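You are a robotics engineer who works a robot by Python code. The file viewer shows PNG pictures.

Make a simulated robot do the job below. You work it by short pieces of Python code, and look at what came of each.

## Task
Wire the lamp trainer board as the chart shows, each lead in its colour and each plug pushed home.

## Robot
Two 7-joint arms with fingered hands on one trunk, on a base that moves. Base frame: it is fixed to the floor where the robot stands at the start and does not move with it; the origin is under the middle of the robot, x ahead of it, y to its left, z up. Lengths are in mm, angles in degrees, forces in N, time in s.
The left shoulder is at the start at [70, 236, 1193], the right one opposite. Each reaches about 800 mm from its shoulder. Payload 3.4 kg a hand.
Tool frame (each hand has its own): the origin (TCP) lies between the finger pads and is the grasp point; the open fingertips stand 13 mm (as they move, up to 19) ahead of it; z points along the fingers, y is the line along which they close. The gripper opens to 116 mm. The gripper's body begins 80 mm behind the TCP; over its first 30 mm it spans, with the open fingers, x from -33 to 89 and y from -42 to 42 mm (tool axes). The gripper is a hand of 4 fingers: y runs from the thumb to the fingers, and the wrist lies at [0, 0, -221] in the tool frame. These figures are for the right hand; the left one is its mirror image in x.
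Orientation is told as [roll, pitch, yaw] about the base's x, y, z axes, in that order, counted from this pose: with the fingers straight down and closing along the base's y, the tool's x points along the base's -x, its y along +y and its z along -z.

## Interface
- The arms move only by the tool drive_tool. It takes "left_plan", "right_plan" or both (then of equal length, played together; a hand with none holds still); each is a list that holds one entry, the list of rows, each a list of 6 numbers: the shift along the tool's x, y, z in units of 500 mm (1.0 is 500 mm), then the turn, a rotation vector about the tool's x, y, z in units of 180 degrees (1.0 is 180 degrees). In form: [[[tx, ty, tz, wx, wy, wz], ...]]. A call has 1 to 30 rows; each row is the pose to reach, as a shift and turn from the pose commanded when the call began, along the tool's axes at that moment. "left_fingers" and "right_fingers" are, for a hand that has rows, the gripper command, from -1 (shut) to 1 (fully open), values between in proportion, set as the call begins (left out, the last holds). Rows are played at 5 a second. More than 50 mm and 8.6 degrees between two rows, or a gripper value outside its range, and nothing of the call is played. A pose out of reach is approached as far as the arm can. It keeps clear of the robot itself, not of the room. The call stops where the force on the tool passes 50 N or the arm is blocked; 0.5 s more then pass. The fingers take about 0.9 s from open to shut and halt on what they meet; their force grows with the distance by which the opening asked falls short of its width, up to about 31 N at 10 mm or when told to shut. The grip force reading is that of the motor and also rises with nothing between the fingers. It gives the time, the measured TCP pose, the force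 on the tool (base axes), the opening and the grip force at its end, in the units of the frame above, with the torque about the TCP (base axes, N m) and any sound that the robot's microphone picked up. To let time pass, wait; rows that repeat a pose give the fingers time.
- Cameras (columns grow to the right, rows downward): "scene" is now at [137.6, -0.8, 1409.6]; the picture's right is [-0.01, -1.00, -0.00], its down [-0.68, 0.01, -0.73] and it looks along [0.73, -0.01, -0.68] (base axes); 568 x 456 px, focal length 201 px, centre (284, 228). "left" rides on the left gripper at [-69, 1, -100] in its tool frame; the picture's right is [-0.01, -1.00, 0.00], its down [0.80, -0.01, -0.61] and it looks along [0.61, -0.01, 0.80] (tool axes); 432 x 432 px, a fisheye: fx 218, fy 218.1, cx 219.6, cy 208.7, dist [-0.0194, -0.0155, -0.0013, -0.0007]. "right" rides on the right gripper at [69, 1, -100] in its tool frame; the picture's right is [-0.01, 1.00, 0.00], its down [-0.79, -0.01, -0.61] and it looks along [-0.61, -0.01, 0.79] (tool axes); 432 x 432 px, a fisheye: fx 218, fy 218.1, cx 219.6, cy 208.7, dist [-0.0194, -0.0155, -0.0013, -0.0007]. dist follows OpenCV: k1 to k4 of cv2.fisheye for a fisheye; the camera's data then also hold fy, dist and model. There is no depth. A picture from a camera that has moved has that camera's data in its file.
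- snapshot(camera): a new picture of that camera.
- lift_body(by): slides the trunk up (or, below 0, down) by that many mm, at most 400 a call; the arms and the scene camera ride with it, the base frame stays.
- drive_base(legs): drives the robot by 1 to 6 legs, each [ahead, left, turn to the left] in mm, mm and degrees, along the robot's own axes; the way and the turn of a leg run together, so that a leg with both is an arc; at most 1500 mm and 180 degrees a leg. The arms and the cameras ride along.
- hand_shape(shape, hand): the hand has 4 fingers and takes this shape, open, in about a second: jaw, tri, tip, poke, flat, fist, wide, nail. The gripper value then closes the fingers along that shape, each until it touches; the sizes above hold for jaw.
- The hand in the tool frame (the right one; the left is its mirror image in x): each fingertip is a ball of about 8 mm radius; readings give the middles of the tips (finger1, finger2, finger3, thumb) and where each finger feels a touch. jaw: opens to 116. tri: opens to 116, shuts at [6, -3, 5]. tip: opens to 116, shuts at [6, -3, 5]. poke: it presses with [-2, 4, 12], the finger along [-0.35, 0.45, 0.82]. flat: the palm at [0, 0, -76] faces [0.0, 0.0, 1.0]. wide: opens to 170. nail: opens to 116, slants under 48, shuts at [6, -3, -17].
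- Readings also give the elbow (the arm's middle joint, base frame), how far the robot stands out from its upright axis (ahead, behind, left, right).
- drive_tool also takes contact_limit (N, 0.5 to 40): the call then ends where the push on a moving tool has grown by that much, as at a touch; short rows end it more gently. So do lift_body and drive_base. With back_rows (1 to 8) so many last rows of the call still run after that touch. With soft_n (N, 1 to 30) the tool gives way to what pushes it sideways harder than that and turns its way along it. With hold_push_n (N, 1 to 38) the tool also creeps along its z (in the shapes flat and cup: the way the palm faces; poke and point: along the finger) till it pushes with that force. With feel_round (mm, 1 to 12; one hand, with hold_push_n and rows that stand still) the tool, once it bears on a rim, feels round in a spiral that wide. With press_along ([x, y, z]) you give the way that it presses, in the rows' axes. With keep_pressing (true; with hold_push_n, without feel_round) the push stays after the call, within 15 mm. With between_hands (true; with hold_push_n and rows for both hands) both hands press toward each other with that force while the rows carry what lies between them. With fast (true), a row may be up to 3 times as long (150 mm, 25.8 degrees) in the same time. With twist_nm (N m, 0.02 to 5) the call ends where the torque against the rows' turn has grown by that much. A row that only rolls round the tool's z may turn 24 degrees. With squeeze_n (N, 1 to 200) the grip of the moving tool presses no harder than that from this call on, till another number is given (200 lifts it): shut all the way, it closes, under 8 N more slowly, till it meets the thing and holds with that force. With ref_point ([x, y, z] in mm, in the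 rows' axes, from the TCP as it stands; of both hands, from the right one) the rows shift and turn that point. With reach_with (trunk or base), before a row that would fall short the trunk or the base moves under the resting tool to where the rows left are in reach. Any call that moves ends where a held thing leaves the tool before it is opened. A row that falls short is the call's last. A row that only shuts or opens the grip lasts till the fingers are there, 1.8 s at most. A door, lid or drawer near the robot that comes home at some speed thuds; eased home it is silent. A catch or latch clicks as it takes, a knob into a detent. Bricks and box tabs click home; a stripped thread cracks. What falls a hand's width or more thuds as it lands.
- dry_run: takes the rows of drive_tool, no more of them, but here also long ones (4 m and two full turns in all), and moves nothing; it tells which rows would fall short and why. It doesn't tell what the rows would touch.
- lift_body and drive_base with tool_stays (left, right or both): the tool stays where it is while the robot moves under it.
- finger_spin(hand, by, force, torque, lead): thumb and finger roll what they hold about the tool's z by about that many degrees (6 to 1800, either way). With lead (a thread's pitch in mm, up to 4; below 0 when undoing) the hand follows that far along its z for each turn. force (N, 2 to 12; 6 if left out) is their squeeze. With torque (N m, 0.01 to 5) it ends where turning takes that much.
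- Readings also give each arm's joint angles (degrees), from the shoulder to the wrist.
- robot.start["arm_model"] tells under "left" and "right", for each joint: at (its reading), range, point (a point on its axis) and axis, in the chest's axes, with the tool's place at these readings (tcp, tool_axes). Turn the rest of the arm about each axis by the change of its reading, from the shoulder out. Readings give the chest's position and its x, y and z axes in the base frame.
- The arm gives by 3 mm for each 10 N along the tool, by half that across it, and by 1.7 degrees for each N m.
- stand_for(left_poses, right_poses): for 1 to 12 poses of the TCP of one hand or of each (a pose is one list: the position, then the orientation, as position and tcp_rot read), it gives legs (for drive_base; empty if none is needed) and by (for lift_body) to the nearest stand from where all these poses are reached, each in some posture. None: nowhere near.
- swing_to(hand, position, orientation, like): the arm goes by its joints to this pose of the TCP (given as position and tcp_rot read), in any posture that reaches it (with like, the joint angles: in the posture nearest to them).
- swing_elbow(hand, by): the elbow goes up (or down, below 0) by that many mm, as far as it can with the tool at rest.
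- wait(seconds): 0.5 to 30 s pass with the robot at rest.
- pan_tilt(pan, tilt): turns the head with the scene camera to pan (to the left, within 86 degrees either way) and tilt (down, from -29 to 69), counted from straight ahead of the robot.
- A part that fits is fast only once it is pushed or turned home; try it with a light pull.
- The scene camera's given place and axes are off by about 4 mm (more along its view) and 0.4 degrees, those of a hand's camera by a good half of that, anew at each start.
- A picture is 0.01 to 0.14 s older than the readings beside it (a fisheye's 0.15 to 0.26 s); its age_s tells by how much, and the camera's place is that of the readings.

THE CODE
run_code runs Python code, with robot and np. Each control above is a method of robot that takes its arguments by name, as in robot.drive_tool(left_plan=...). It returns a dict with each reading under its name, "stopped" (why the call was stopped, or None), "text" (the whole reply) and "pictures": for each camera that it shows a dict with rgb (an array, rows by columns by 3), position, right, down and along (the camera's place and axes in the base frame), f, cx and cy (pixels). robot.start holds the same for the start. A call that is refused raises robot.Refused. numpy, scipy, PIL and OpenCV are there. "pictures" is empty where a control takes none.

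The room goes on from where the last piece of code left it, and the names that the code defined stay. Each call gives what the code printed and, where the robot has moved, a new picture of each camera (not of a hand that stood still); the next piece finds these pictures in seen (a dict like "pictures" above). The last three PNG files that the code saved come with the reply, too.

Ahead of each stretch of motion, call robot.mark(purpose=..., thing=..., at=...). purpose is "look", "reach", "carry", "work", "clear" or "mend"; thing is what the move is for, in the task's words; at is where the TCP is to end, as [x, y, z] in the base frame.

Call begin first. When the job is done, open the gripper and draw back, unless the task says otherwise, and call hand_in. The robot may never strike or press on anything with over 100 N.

Request:
begin()

```text
The code runs in /workdir/runs/start0.
clock: 0.0
left_position: [422.9, 165.1, 1140.3]
left_tcp_rot: [0.0, 0.1, 0.1]
left_wrist_force: [-0.8, -0.1, -0.1]
left_ft_torque: [0.01, -0.01, 0.0]
left_gripper_width: 116.2
left_grasp_force: 0.1
left_shape: jaw
left_fingertips: [[-18.6, 65.9, 5.3], [19.2, 65.7, 4.9], [19.3, -66.2, 5.1], [-20.1, -65.9, 4.8]]
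left_joint angles: [95.8, 42.9, -66.2, 105.9, -77.5, 115.2, -23.3]
left_elbow: [285.9, 404.4, 1229.6]
right_position: [368.2, -183.6, 1179.0]
right_tcp_rot: [0.1, 0.1, 0.0]
right_wrist_force: [-0.8, -0.6, -1.4]
right_ft_torque: [0.01, -0.02, -0.01]
right_gripper_width: 116.1
right_grasp_force: 0.1
right_shape: jaw
right_fingertips: [[18.6, 66.9, 4.9], [-19.2, 65.9, 5.6], [-19.2, -65.6, 4.1], [19.2, -65.5, 4.8]]
right_joint angles: [107.6, 50.5, -69.8, 113.6, 115.8, -115.2, -19.0]
right_elbow: [253.7, -430.1, 1262.4]
trunk travel left (down, up): [-700.0, 240.0]
robot x, y, heading: [-1.1, 0.4, -0.1]
stands out: [518.0, 263.0, 475.0, 500.0]
chest position: [3.2, -0.7, 1193.6]
chest axes: [[1.0, 0.0, -0.0026], [0.0, 1.0, 0.0001], [0.0026, -0.0001, 1.0]]
head pan, tilt: [-0.4, 42.9]
at 0 s; pictures: scene, right, left
```

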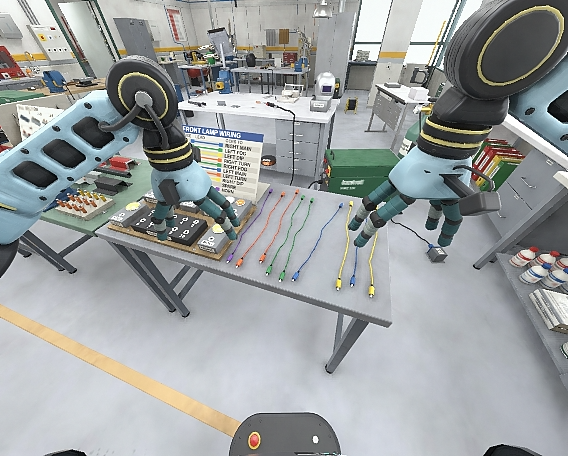

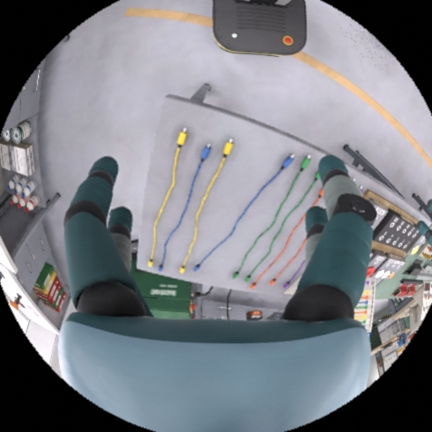

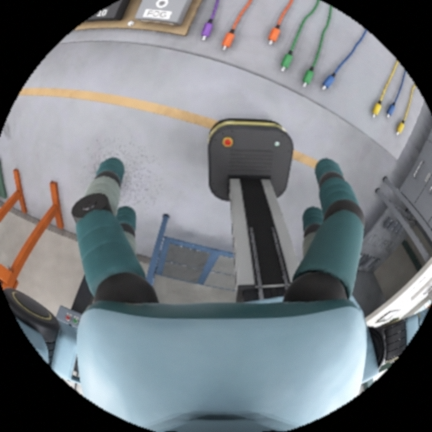

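```python
import numpy as np, cv2
from PIL import Image
s=robot.start
print([k for k in s.keys()])
for k,p in s['pictures'].items():
    print(k,{a:b for a,b in p.items() if a!='rgb'})
print(s['arm_model'])
def crop(p,x0,y0,x1,y1,sc,name):
    im=Image.fromarray(p['rgb'] if isinstance(p,dict) else p).crop((x0,y0,x1,y1)).resize((int((x1-x0)*sc),int((y1-y0)*sc)),Image.LANCZOS); im.save(name)
crop(s['pictures']['scene'],90,110,410,340,4,'a.png')
crop(s['pictures']['scene'],160,115,290,215,8,'b.png')
```

```text
['stopped', 'text', 'clock', 'left_position', 'left_tcp_rot', 'left_wrist_force', 'left_ft_torque', 'left_gripper_width', 'left_grasp_force', 'left_shape', 'left_fingertips', 'left_joint angles', 'left_elbow', 'right_position', 'right_tcp_rot', 'right_wrist_force', 'right_ft_torque', 'right_gripper_width', 'right_grasp_force', 'right_shape', 'right_fingertips', 'right_joint angles', 'right_elbow', 'trunk travel left (down, up)', 'robot x, y, heading', 'stands out', 'chest position', 'chest axes', 'head pan, tilt', 'pictures', 'arm_model']
scene {'position': array([ 1.3760e+02, -8.0000e-01,  1.4096e+03]), 'right': array([-7.2e-03, -1.0e+00, -1.0e-04]), 'down': array([-0.6832,  0.005 , -0.7302]), 'along': array([ 0.7302, -0.0052, -0.6832]), 'f': 200.7, 'cx': 284.0, 'cy': 228.0, 'age_s': 0.104}
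right {'position': array([ 298.7, -183.3, 1280.2]), 'right': array([ 1.07e-02,  1.00e+00, -9.00e-04]), 'down': array([ 0.7956, -0.0081,  0.6058]), 'along': array([ 0.6057, -0.0072, -0.7956]), 'f': 218.0, 'cx': 219.6, 'cy': 208.7, 'fy': 218.1, 'dist': array([-0.0194, -0.0155, -0.0013, -0.0007]), 'model': 'fisheye', 'age_s': 0.178}
left {'position': array([ 493.2,  164.2, 1238.6]), 'right': array([ 9.8e-03, -1.0e+00,  5.0e-04]), 'down': array([-0.7938, -0.0074,  0.6082]), 'along': array([-0.6082, -0.0064, -0.7938]), 'f': 218.0, 'cx': 219.6, 'cy': 208.7, 'fy': 218.1, 'dist': array([-0.0194, -0.0155, -0.0013, -0.0007]), 'model': 'fisheye', 'age_s': 0.196}
{'left': {'at': [95.76, 42.88, -66.21, 105.85, -77.5, 115.2, -23.34], 'range': [[-66.0, 170.0], [-23.0, 147.0], [-147.0, 147.0], [2.0, 144.0], [-164.0, 164.0], [-115.0, 115.0], [-172.0, 172.0]], 'point': [[66.8, 169.3, 0.2], [66.8, 236.2, 0.2], [126.7, 292.1, 6.4], [282.8, 403.1, 34.2], [342.0, 336.0, 81.4], [415.7, 164.5, 169.6], [415.9, 164.5, 114.6]], 'axis': [[0.0, -1.0, 0.0001], [-0.103, 0.0001, 0.9947], [-0.7288, -0.6805, -0.0754], [0.3673, -0.2957, -0.8819], [-0.3568, 0.8308, -0.4272], [0.9181, 0.3963, 0.004], [-0.0043, -0.0001, 1.0]], 'slides': [False, False, False, False, False, False, False], 'tcp': [416.6, 164.5, -51.8], 'tool_axes': [[-1.0, -0.0002, -0.0043], [-0.0002, 1.0, 0.0001], [0.0043, 0.0001, -1.0]]}, 'right': {'at': [107.61, 50.52, -69.77, 113.59, 115.85, -115.18, -19.04], 'range': [[-66.0, 170.0], [-23.0, 147.0], [-147.0, 147.0], [2.0, 144.0], [-164.0, 164.0], [-115.0, 115.0], [-172.0, 172.0]], 'point': [[66.8, -169.0, 0.3], [66.8, -235.9, 0.3], [116.5, -299.3, 16.2], [249.2, -429.9, 69.1], [300.3, -360.3, 122.0], [360.8, -183.7, 210.0], [361.0, -183.7, 155.0]], 'axis': [[0.0, -1.0, 0.0001], [0.305, -0.0001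, -0.9524], [0.6055, -0.7719, 0.194], [-0.5403, -0.2197, 0.8123], [0.2933, 0.8556, 0.4265], [0.9454, -0.326, 0.0039], [0.0041, -0.0001, -1.0]], 'slides': [False, False, False, False, False, False, False], 'tcp': [361.7, -183.7, -11.4], 'tool_axes': [[-1.0, -0.0003, -0.0041], [-0.0003, 1.0, -0.0001], [0.0041, -0.0001, -1.0]]}}
at 0 s; pictures: a.png, b.png
```

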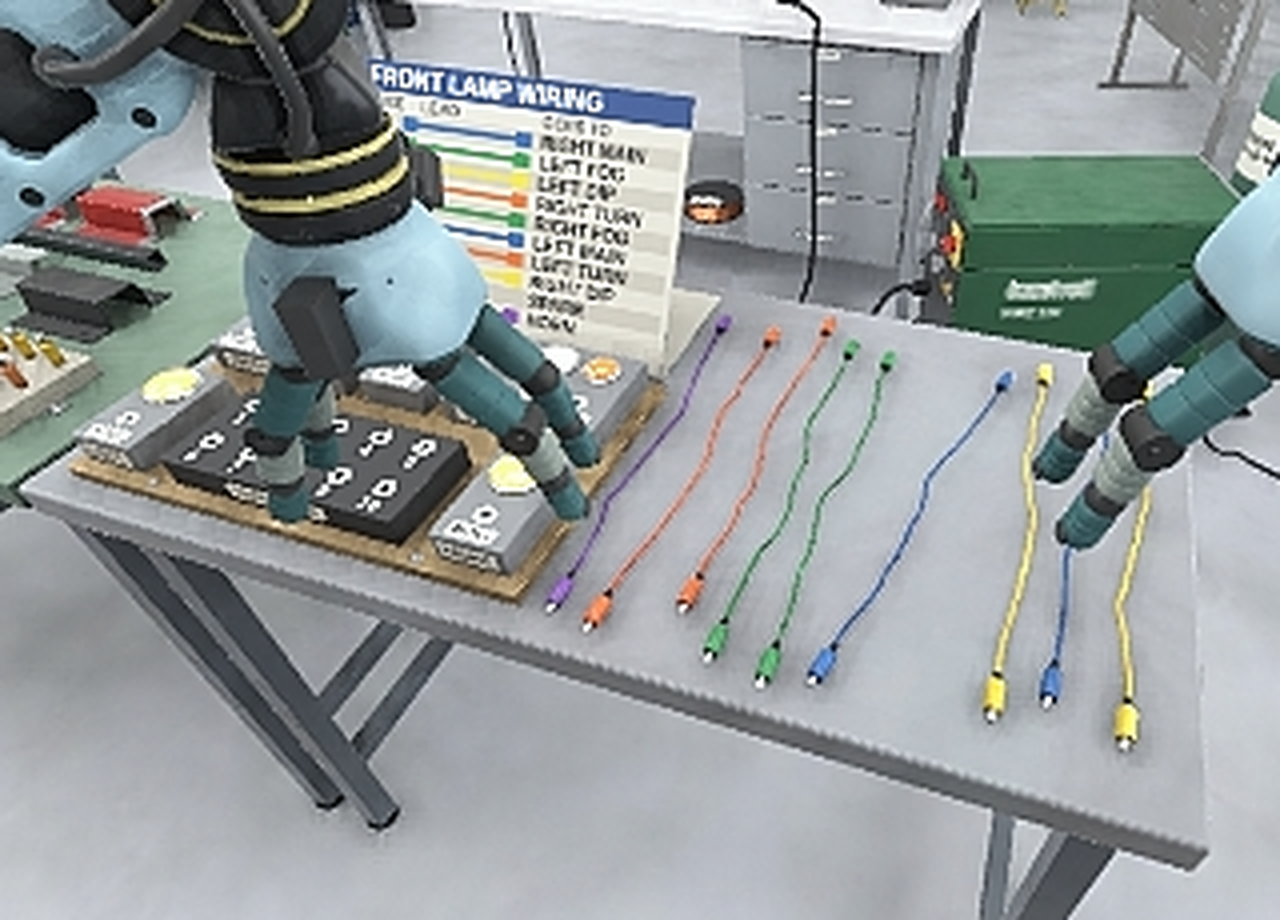

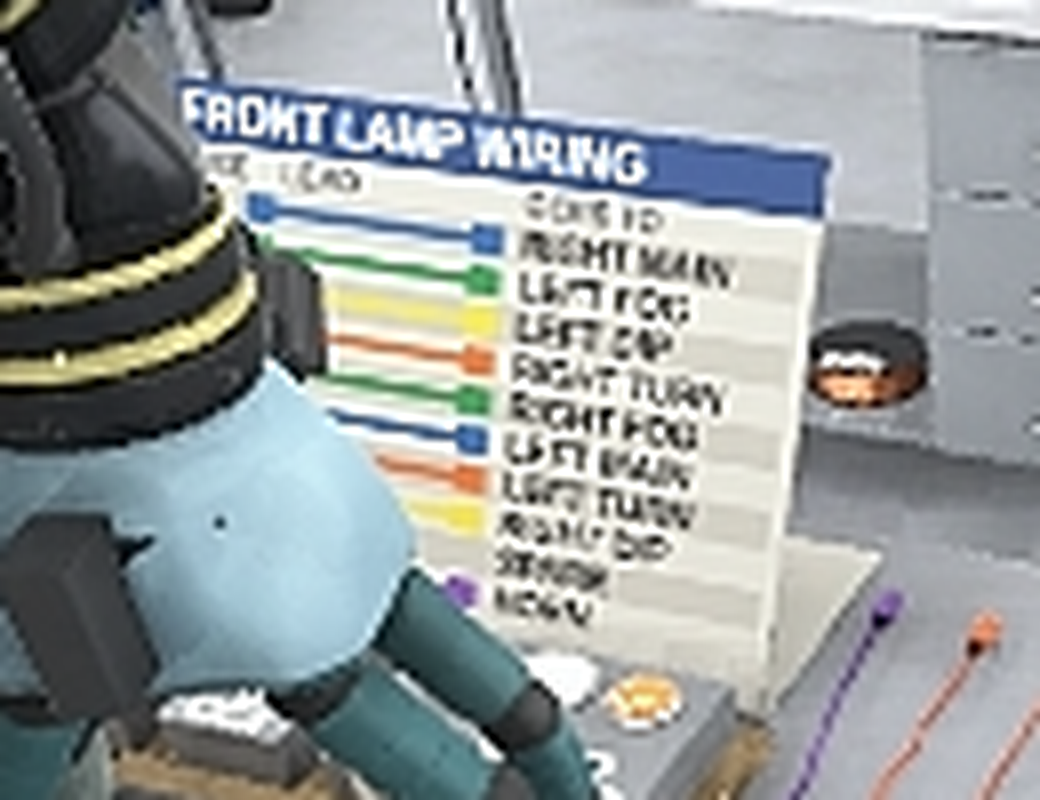

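```python
import time
from scipy.spatial.transform import Rotation as Rot
def ray(p,u,v):
    if p.get('model')=='fisheye':
        x=(u-p['cx'])/p['f']; y=(v-p['cy'])/p['fy']; td=np.hypot(x,y); th=td; k=p['dist']
        for _ in range(20):
            th=td/(1+k[0]*th**2+k[1]*th**4+k[2]*th**6+k[3]*th**8)
        sc=np.sin(th)/max(td,1e-9)
        d=x*sc*p['right']+y*sc*p['down']+np.cos(th)*p['along']
    else:
        d=(u-p['cx'])/p['f']*p['right']+(v-p['cy'])/p['f']*p['down']+p['along']
    return np.array(p['position'],float),d/np.linalg.norm(d)
def proj(p,X):
    X=np.asarray(X,float); d=X-p['position']
    x=d@p['right'];y=d@p['down'];z=d@p['along']
    if p.get('model')=='fisheye':
        r=np.hypot(x,y); th=np.arctan2(r,z);k=p['dist']
        td=th*(1+k[0]*th**2+k[1]*th**4+k[2]*th**6+k[3]*th**8)
        return np.stack([p['cx']+p['f']*td*x/np.maximum(r,1e-9),p['cy']+p['fy']*td*y/np.maximum(r,1e-9)],-1)
    return np.stack([p['cx']+p['f']*x/z,p['cy']+p['f']*y/z],-1)
def onz(p,u,v,z):
    o,d=ray(p,u,v); return o+d*(z-o[2])/d[2]
def tri(*rs):
    A=np.zeros((3,3));b=np.zeros(3)
    for o,d in rs:
        M=np.eye(3)-np.outer(d,d);A+=M;b+=M@o
    X=np.linalg.solve(A,b)
    return X,[round(float(np.linalg.norm(np.cross(X-o,d))),1) for o,d in rs]
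np.set_printoptions(precision=1,suppress=True,linewidth=160)
P0=s['pictures']
S,R,L=P0['scene'],P0['right'],P0['left']
for a,b,c in [((371.7,290.5),(182,138),(400.5,128)),((338.5,283.5),(228,148),(378,109)),((295.5,276),(288.5,161),(329,81)),((282,276),(305.5,163),(309.5,77)),((268.7,269.5),None,(287.5,62))]:
    rs=[ray(S,a[0],a[1]),ray(L,*c)]+([ray(R,*b)] if b else [])
    print(tri(*rs))
crop(R,120,70,400,320,4,'a.png')
crop(L,60,0,432,160,3.5,'b.png')
```

```text
(array([ 442., -262.,  858.]), [7.3, 5.1, 2.9])
(array([ 466.5, -168.3,  859.7]), [5.9, 3.4, 3.4])
(array([494. , -36.1, 860.3]), [6.4, 3.5, 4.1])
(array([494.2,   5.4, 862.3]), [4.8, 3.3, 2.4])
(array([515.5,  49.4, 870.4]), [4.5, 4.5])
at 0 s; pictures: a.png, b.png
```

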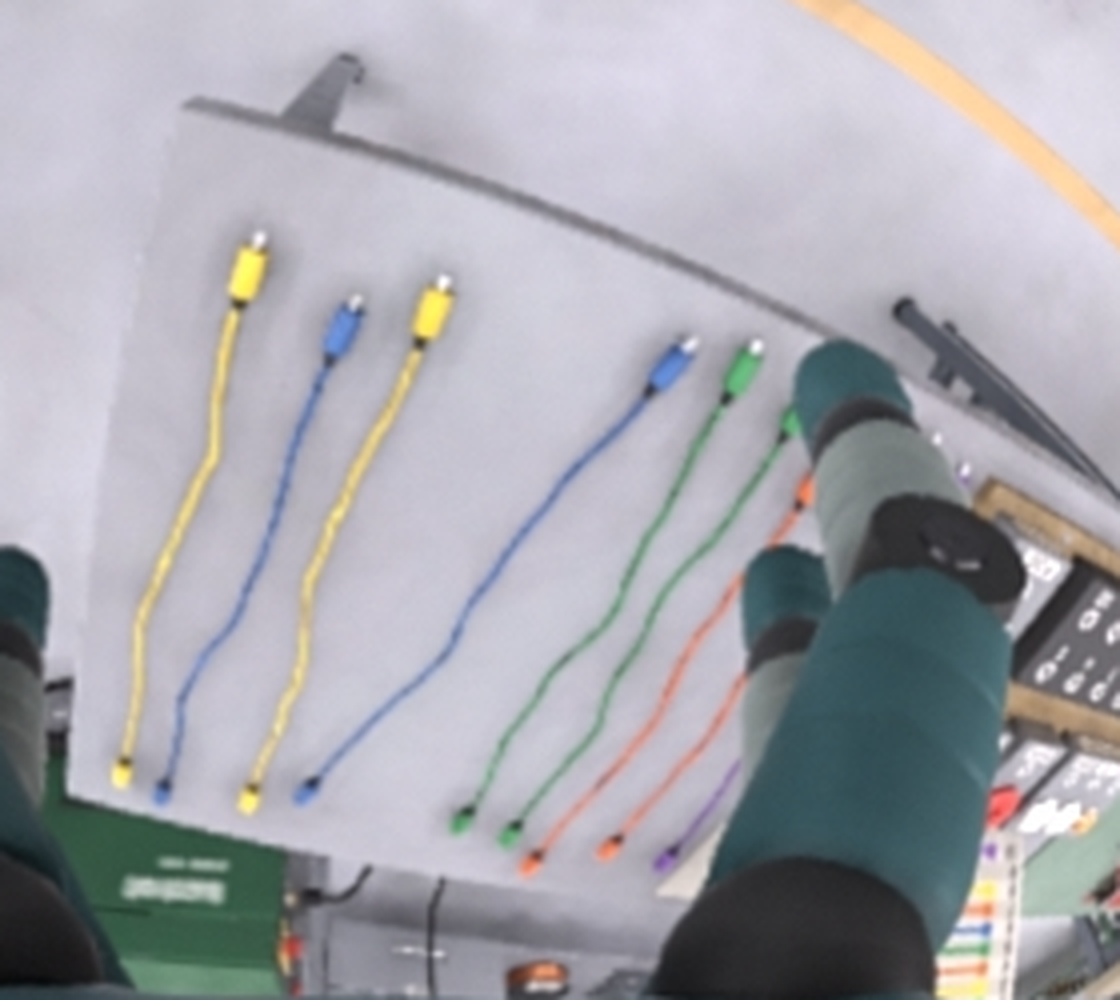

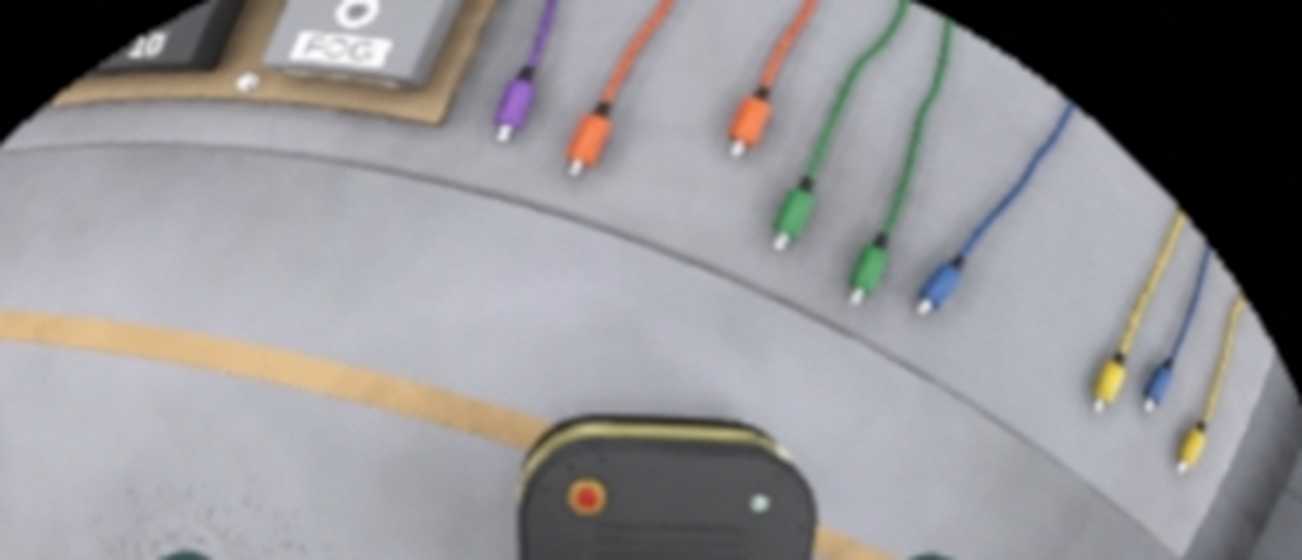

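```python
def ortho(p,xr,yr,z,sc,name=None,grid=50):
    # up = +x, left = +y
    xs=np.arange(xr[1],xr[0],-1/sc); ys=np.arange(yr[1],yr[0],-1/sc)
    X=np.stack([*np.meshgrid(xs,ys,indexing='ij'),np.full((len(xs),len(ys)),z)],-1)
    uv=proj(p,X).astype(np.float32)
    im=cv2.remap(p['rgb'],uv[...,0]-0.0,uv[...,1]-0.0,cv2.INTER_CUBIC)
    if grid:
        for x in np.arange(np.ceil(xr[0]/grid)*grid,xr[1],grid):
            r=int((xr[1]-x)*sc); cv2.putText(im,str(int(x)),(2,r),0,0.4,(255,0,0),1)
            for y in np.arange(np.ceil(yr[0]/grid)*grid,yr[1],grid):
                c=int((yr[1]-y)*sc); cv2.drawMarker(im,(c,r),(255,0,0),cv2.MARKER_CROSS,5)
        for y in np.arange(np.ceil(yr[0]/grid)*grid,yr[1],grid):
            c=int((yr[1]-y)*sc); cv2.putText(im,str(int(y)),(c-12,12),0,0.4,(255,0,0),1)
    if name: Image.fromarray(im).save(name)
    return im
ortho(S,(300,1250),(-500,850),855,1,'a.png',100)
ortho(R,(300,1250),(-500,850),855,1,'b.png',100)
for uv in [(391,323),(95,231),(269,183)]: print(onz(S,*uv,853))
```

```text
[ 355.6 -290.7  853. ]
[720.5 750.3 853. ]
[1084.7   72.5  853. ]
at 0 s; pictures: a.png, b.png
```

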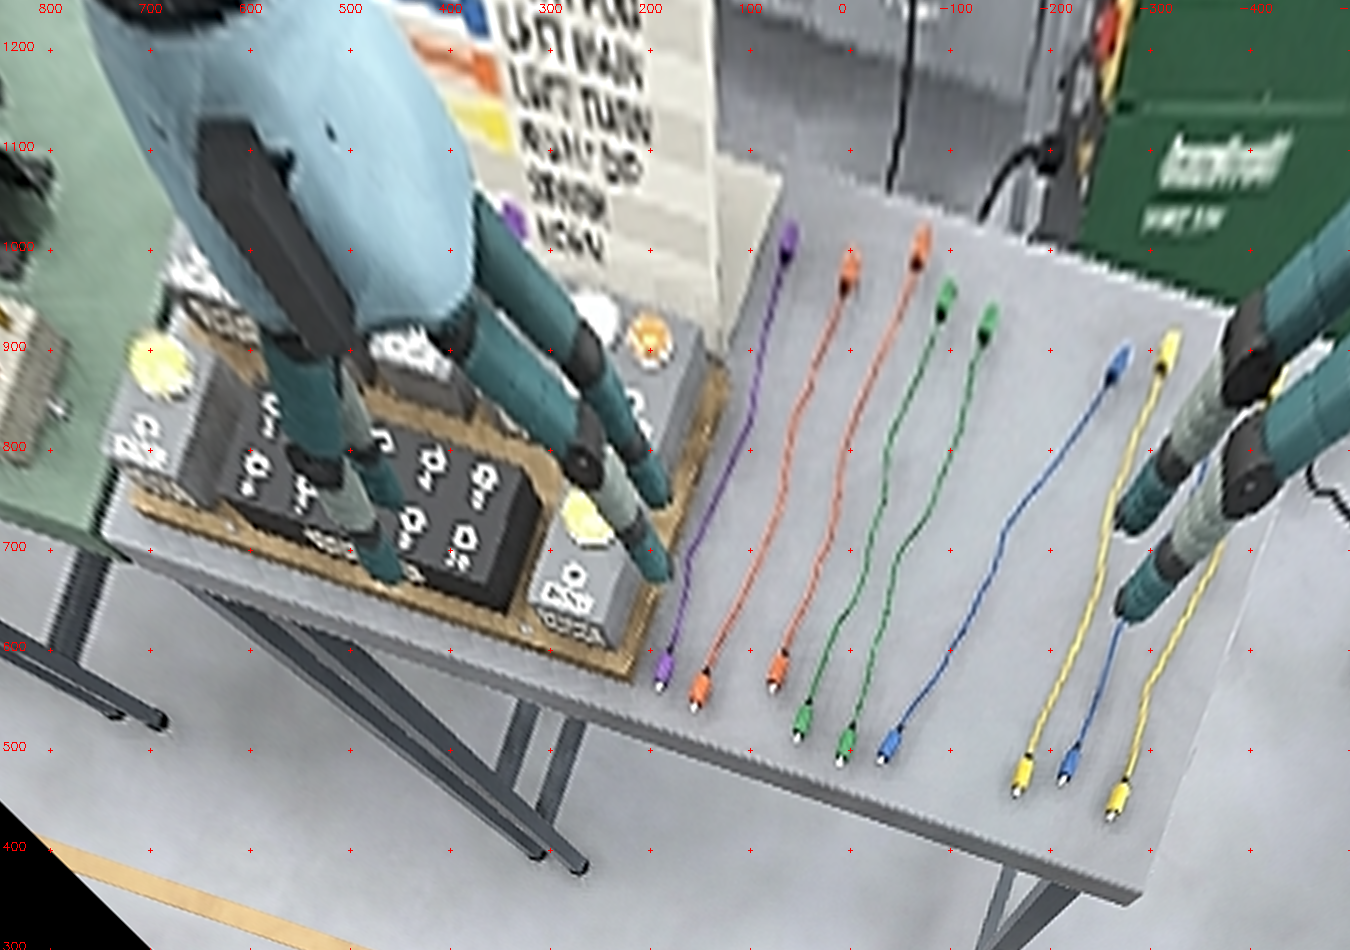

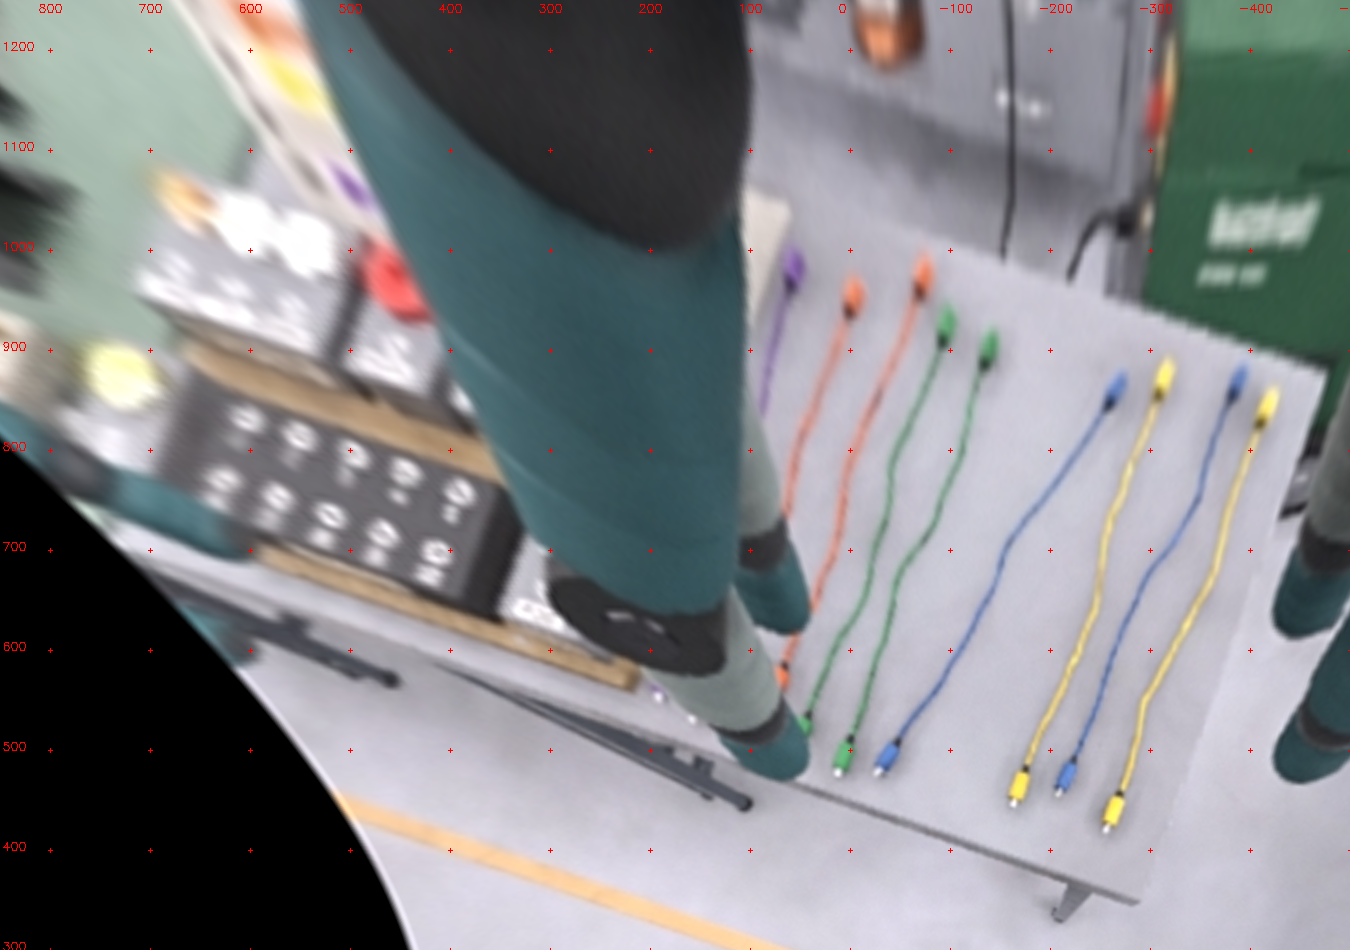

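```python
robot.mark(purpose="reach",thing="plug of the first lead",at=[368,-184,1179])
r=robot.hand_shape(shape="tip",hand="right")
print(r['text'])
```

```text
clock: 0.9
left_position: [423.2, 164.9, 1139.8]
left_tcp_rot: [0.0, 0.1, 0.1]
left_wrist_force: [-0.5, 0.7, 1.0]
left_ft_torque: [0.01, 0.0, -0.04]
left_gripper_width: 116.2
left_grasp_force: 0.0
left_shape: jaw
left_fingertips: [[-18.6, 65.9, 5.3], [19.2, 65.7, 4.9], [19.3, -66.2, 5.1], [-20.1, -65.9, 4.8]]
left_joint angles: [95.7, 42.8, -66.3, 105.8, -77.5, 115.2, -23.4]
left_elbow: [285.9, 404.4, 1229.6]
right_position: [368.4, -183.8, 1178.5]
right_tcp_rot: [0.1, 0.1, 0.0]
right_wrist_force: [0.0, -0.2, 0.3]
right_ft_torque: [-0.01, -0.03, 0.04]
right_gripper_width: 116.1
right_grasp_force: 0.0
right_shape: tip
right_fingertips: [[18.6, 66.9, 4.9], [-19.2, 65.9, 5.6], [-19.2, -65.6, 4.1], [19.2, -65.5, 4.8]]
right_joint angles: [107.5, 50.5, -69.8, 113.6, 115.8, -115.2, -19.1]
right_elbow: [252.9, -429.9, 1262.2]
trunk travel left (down, up): [-700.0, 240.0]
robot x, y, heading: [-1.1, 0.4, -0.1]
stands out: [519.0, 263.0, 475.0, 501.0]
chest position: [3.1, -0.7, 1193.6]
chest axes: [[1.0, 0.0, -0.0026], [0.0, 1.0, 0.0001], [0.0026, -0.0001, 1.0]]
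head pan, tilt: [-0.4, 42.9]
at 1 s; pictures: scene
```

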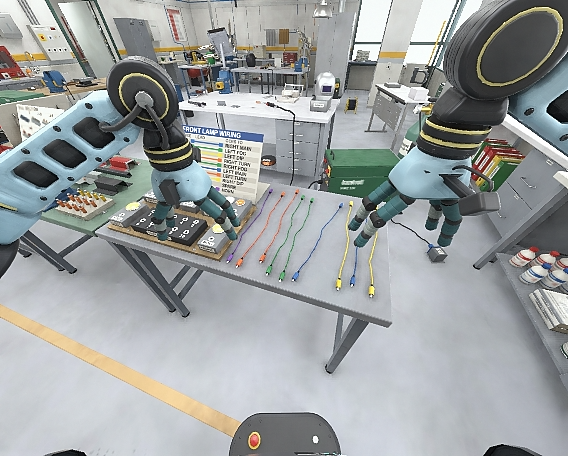

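```python
from scipy.optimize import least_squares
AM=s['arm_model']
R0=np.diag([-1.,1,-1])
def rpy2R(rpy): return Rot.from_euler('xyz',rpy,degrees=True).as_matrix()@R0
def R2rpy(M): return Rot.from_matrix(M@R0.T).as_euler('xyz',degrees=True)
def fk(h,q,pts=False):
    m=AM[h]; Rr=np.eye(3); t=np.zeros(3); ps=[]
    for i in range(7):
        a=np.array(m['axis'][i]);a=a/np.linalg.norm(a);p=np.array(m['point'][i])
        ps.append(Rr@p+t)
        Ri=Rot.from_rotvec(a*np.radians(q[i]-m['at'][i])).as_matrix()
        t=Rr@(p-Ri@p)+t; Rr=Rr@Ri
    P=Rr@np.array(m['tcp'])+t; M=Rr@np.array(m['tool_axes']).T
    return (P,M,np.array(ps)) if pts else (P,M)
for h in('left','right'):
    P,M,ps=fk(h,AM[h]['at'],True); print(h,P,np.linalg.norm(ps[3]-ps[1]),np.linalg.norm(ps[5]-ps[3]),np.linalg.norm(P-ps[5]))
    print(fk(h,[0,0,0,0,0,0,0],True))
print(onz(S,284,413,250),onz(S,232,445,250),onz(S,340,445,250))
for uvS,uvR in [((254,440),(288,41)),((316,440),(234.5,35.5))]:
    print(tri(ray(S,*uvS),ray(R,*uvR)))
crop(S,80,200,420,400,3.5,'a.png')
import inspect
print([a for a in dir(robot) if not a.startswith('_')])
```

```text
left [416.6 164.5 -51.8] 275.0774618175761 304.8368908121194 221.40182926073575
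(array([  69. ,  236.2, -798.3]), array([[-0.,  1.,  0.],
       [ 1.,  0.,  0.],
       [ 0.,  0., -1.]]), array([[  66.8,  169.3,    0.2],
       [  66.8,  236.2,    0.2],
       [  67. ,  236.2,  -82. ],
       [  96.3,  236.2, -273.3],
       [  67.9,  236.2, -370.4],
       [  68.4,  236.2, -576.9],
       [  68.6,  236.2, -631.9]]))
right [ 361.7 -183.7  -11.4] 275.025816969971 304.8307891273452 221.40182926073578
(array([  68.8, -236. , -798.1]), array([[-0.,  1.,  0.],
       [ 1.,  0., -0.],
       [-0.,  0., -1.]]), array([[  66.8, -169. ,    0.3],
       [  66.8, -235.9,    0.3],
       [  67. , -235.9,  -81.8],
       [  96.2, -235.9, -273.1],
       [  67.7, -236. , -370.3],
       [  68.2, -236. , -576.7],
       [  68.3, -236. , -631.7]]))
[223.5  -1.3 250. ] [132.4 203.4 250. ] [ 129.3 -220.3  250. ]
(array([143.9, 112.5, 299.6]), [1.4, 1.4])
(array([ 142.9, -121.1,  314.4]), [0.4, 0.4])
['Refused', 'start']
at 1 s; pictures: a.png
```

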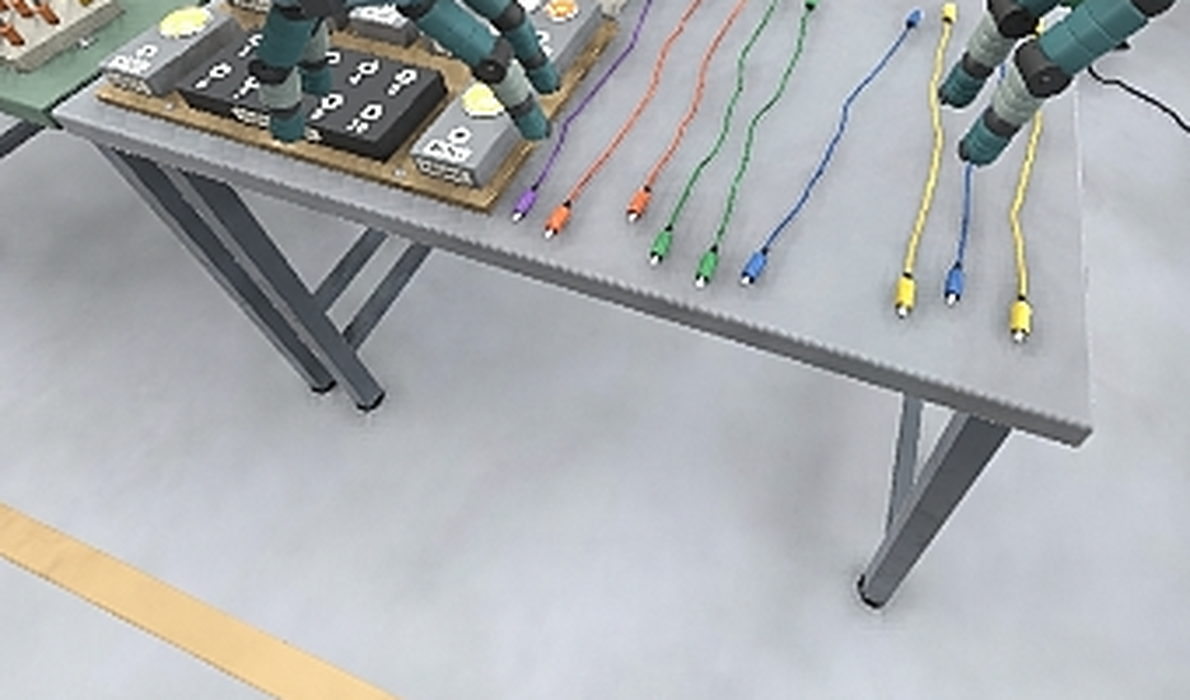

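```python
TH=np.radians(-19.3)
U=np.array([np.cos(TH),np.sin(TH),0]);V=np.array([-np.sin(TH),np.cos(TH),0]);Z=np.array([0,0,1.])
RT=np.stack([U,V,Z],1)   # table frame -> base frame
def T2B(p): return RT@np.asarray(p,float)
def B2T(p): return RT.T@np.asarray(p,float)
ST={'r':r}
def upd(r):
    ST['r']=r; return r
def leg_to(u,v,hd=0):
    x,y,h=ST['r']['robot x, y, heading']
    t=T2B([u,v,0])[:2]-[x,y]; h0=np.radians(h)
    d=np.array([[np.cos(h0),np.sin(h0)],[-np.sin(h0),np.cos(h0)]])@t
    th=TH+np.radians(hd)-h0
    if abs(th)>1e-4:
        Vm=np.array([[np.sin(th),-(1-np.cos(th))],[1-np.cos(th),np.sin(th)]])/th
        d=np.linalg.solve(Vm,d)
    return [float(d[0]),float(d[1]),float(np.degrees(th))]
print(B2T(onz(S,329,372,0)),B2T(onz(S,186,315,0)))
lg=leg_to(160,620); print(lg)
robot.mark(purpose="look",thing="trainer board and chart",at=list(T2B([160+368,620-184,1179])))
r=upd(robot.drive_base(legs=[lg]))
print(r['text'])
r=upd(robot.pan_tilt(pan=0,tilt=50))
```

```text
[ 480.  -112.2    0. ] [486.3 894.4   0. ]
[263.53900764897867, 587.1690658472796, -19.200000000000003]
clock: 4.3
left_position: [813.9, 534.0, 1139.3]
left_tcp_rot: [-0.2, 0.3, -20.0]
left_wrist_force: [0.9, 1.1, 0.3]
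left_ft_torque: [0.0, -0.01, 0.0]
left_gripper_width: 116.2
left_grasp_force: 0.0
left_shape: jaw
left_fingertips: [[-18.6, 65.9, 5.3], [19.2, 65.7, 4.9], [19.3, -66.2, 5.1], [-20.1, -65.9, 4.8]]
left_joint angles: [95.8, 42.9, -66.2, 105.9, -77.4, 115.2, -23.2]
left_elbow: [764.2, 803.8, 1226.1]
right_position: [643.9, 225.5, 1179.5]
right_tcp_rot: [-0.2, 0.2, -20.0]
right_wrist_force: [-0.7, 0.4, 0.2]
right_ft_torque: [0.0, 0.0, 0.01]
right_gripper_width: 116.1
right_grasp_force: 0.0
right_shape: tip
right_fingertips: [[18.6, 66.9, 4.9], [-19.2, 65.9, 5.6], [-19.2, -65.6, 4.1], [19.2, -65.5, 4.8]]
right_joint angles: [107.6, 50.6, -69.7, 113.6, 115.9, -115.2, -19.0]
right_elbow: [450.4, 31.5, 1262.9]
trunk travel left (down, up): [-700.0, 240.0]
robot x, y, heading: [357.3, 523.1, -20.4]
stands out: [519.0, 263.0, 478.0, 498.0]
chest position: [364.4, 523.2, 1192.9]
chest axes: [[0.9396, -0.3423, -0.004], [0.3423, 0.9396, -0.0022], [0.0045, 0.0007, 1.0]]
head pan, tilt: [-0.4, 42.9]
at 5 s; pictures: scene, right, left
```

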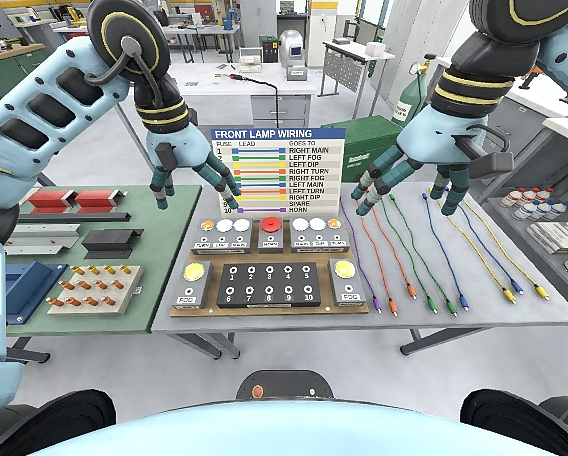

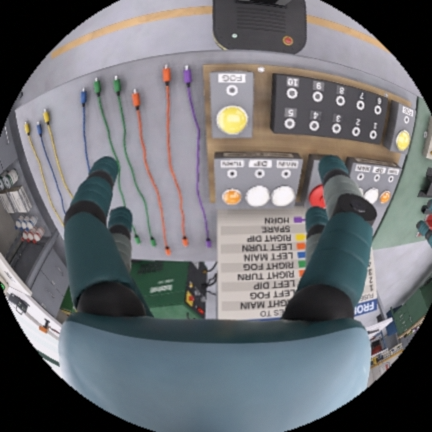

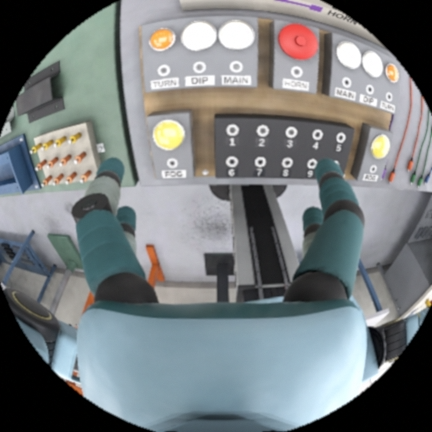

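```python
P1=dict(seen)
S,R,L=P1['scene'],P1['right'],P1['left']
crop(S,200,120,360,225,8,'a.png')
crop(S,160,205,390,325,6,'b.png')
crop(L,125,0,420,200,4.5,'c.png')
```

```text
at 5 s; pictures: a.png, b.png, c.png
```

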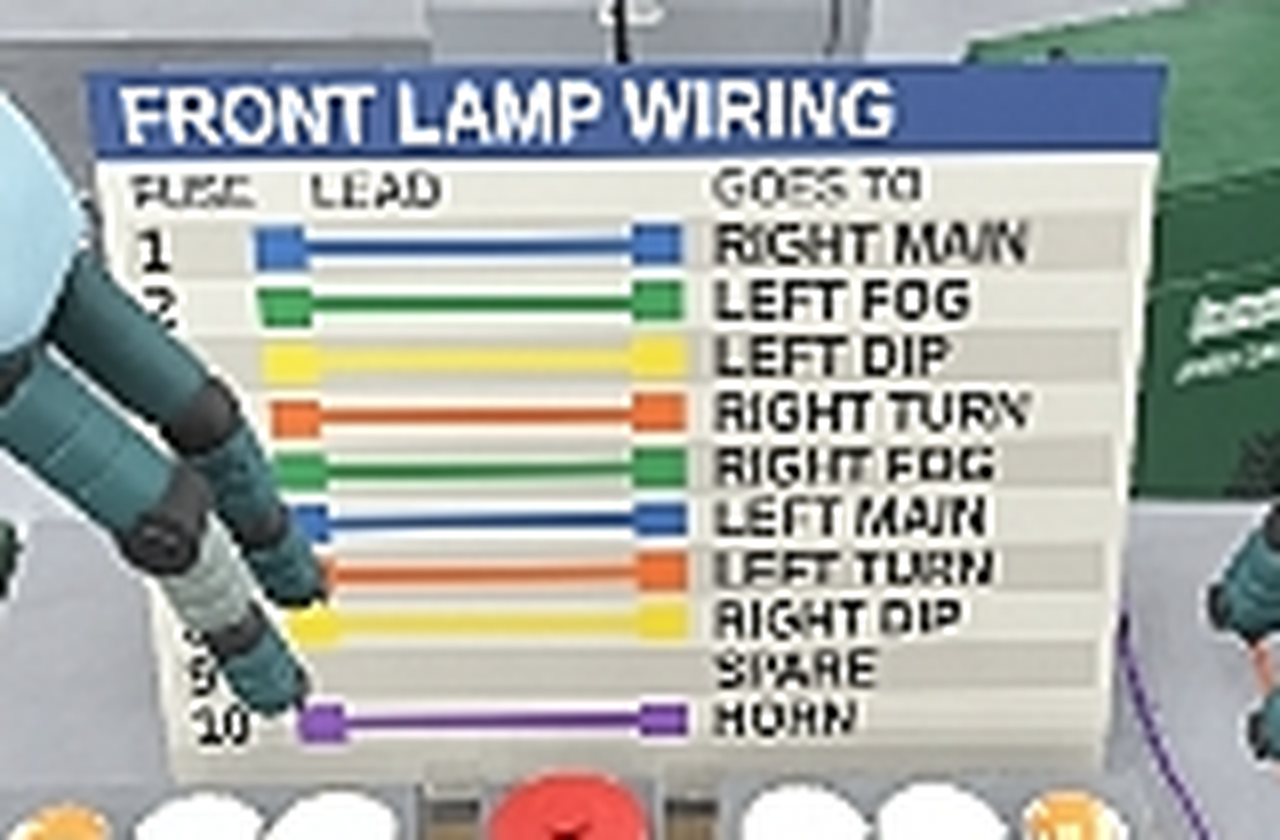

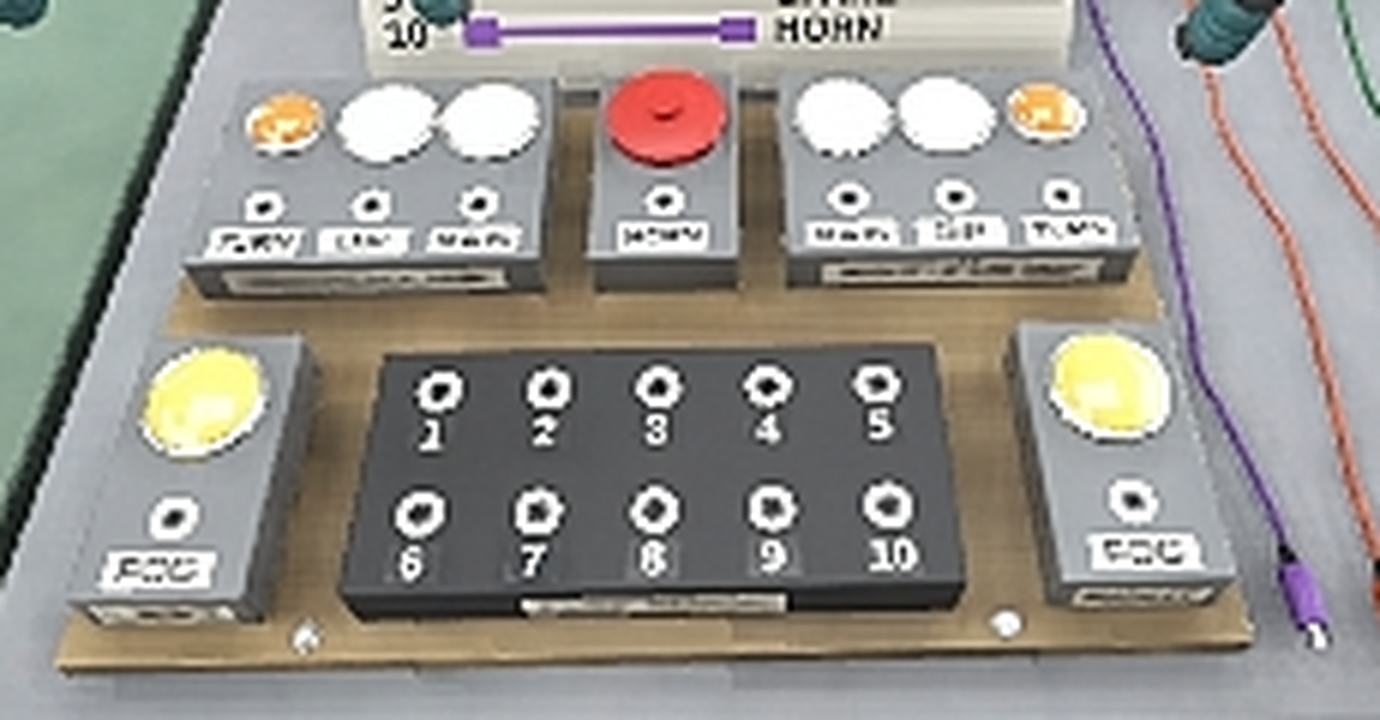

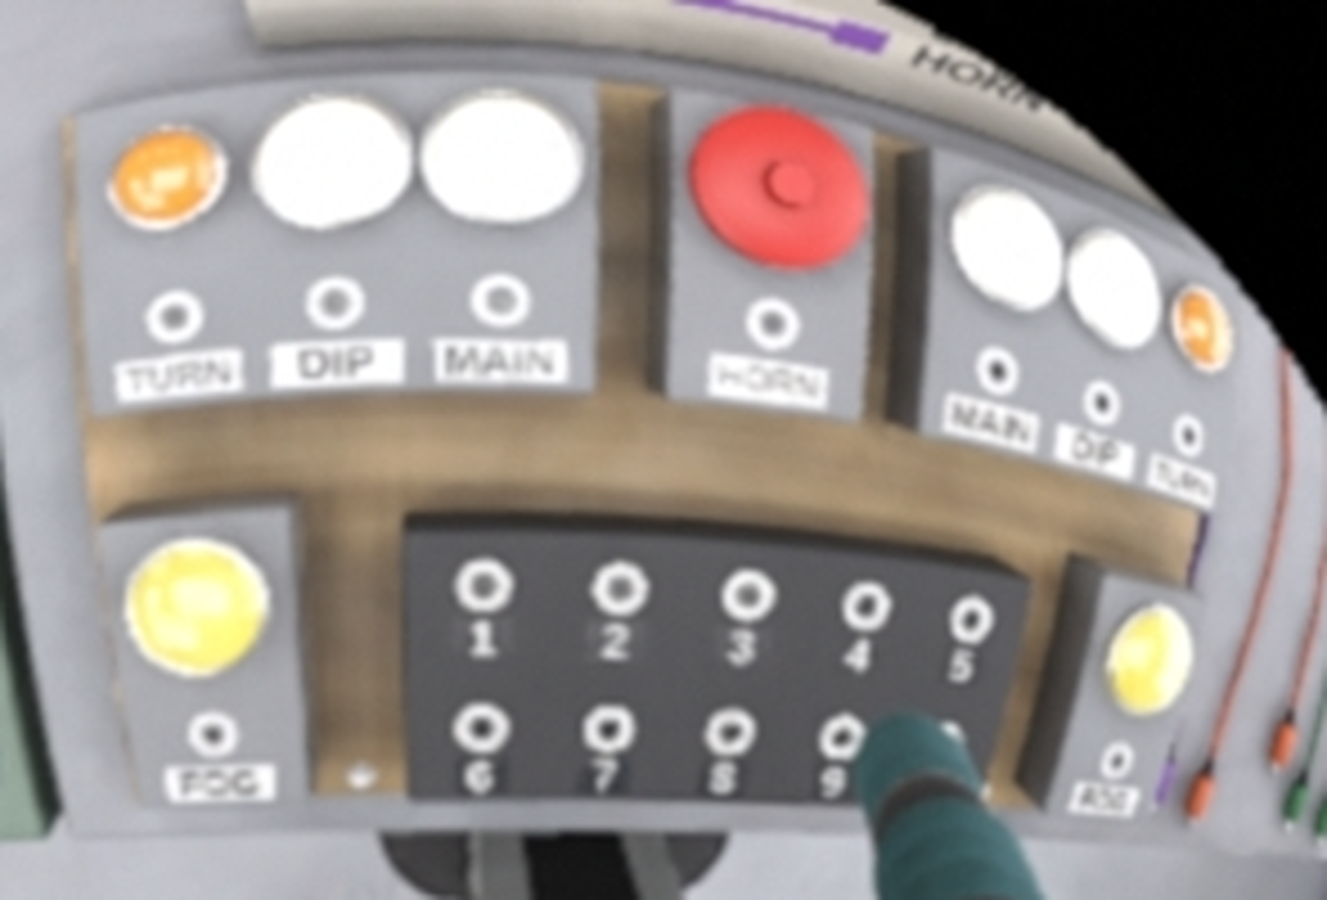

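```python
def fS(x,y): return (160+x/6,205+y/6)
def fL(x,y): return (125+x/4.5,y/4.5)
obsS={'LT':fS(264,207),'LD':fS(372,205),'LM':fS(479,203),'H':fS(664,201),'RM':fS(848,198),'RD':fS(955,196),'RT':fS(1061,195),'LF':fS(174,518),'RF':fS(1133,500),
'1':fS(440,391),'2':fS(550,388),'3':fS(659,387),'4':fS(768,386),'5':fS(877,384),'6':fS(420,513),'7':fS(538,511),'8':fS(654,510),'9':fS(772,508),'10':fS(888,506)}
obsL={'LT':fL(174,316),'LD':fL(335,302),'LM':fL(500,300),'H':fL(772,324),'RM':fL(997,371),'RD':fL(1101,402),'RT':fL(1188,435),'LF':fL(213,735),'RF':fL(1117,760),
'1':fL(484,585),'2':fL(620,588),'3':fL(748,595),'4':fL(866,606),'5':fL(972,620),'6':fL(481,728),'7':fL(609,729),'8':fL(730,732),'9':fL(843,737)}
SK={}
for k in obsL:
    X,e=tri(ray(S,*obsS[k]),ray(L,*obsL[k])); SK[k]=X; print(k,B2T(X),e)
crop(R,130,40,420,260,4.5,'a.png')
```

```text
LT [662.  849.4 912.5] [2.4, 2.4]
LD [662.8 796.4 911.3] [3.3, 3.3]
LM [663.6 743.5 909.9] [4.2, 4.2]
H [664.7 650.5 906.3] [5.3, 5.3]
RM [665.9 556.3 904. ] [5.9, 5.9]
RD [666.9 501.1 902.6] [6.3, 6.3]
RT [667.1 446.1 901.9] [6.3, 6.3]
LF [503.2 850.4 906.2] [2.1, 2.1]
RF [504.9 444.3 900.8] [5.7, 5.7]
1 [560.9 748.  905.8] [3.4, 3.4]
2 [561.3 698.8 905.2] [4.2, 4.2]
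3 [561.5 649.5 903.6] [4.8, 4.8]
4 [561.5 599.7 902.4] [5.1, 5.1]
5 [561.5 549.7 902.3] [5.2, 5.2]
6 [504.1 748.  904.8] [3.2, 3.2]
7 [504.2 698.5 903.9] [3.8, 3.8]
8 [504.1 649.3 902.6] [4.1, 4.1]
9 [504.3 599.1 901.7] [4.5, 4.5]
at 5 s; pictures: a.png
```

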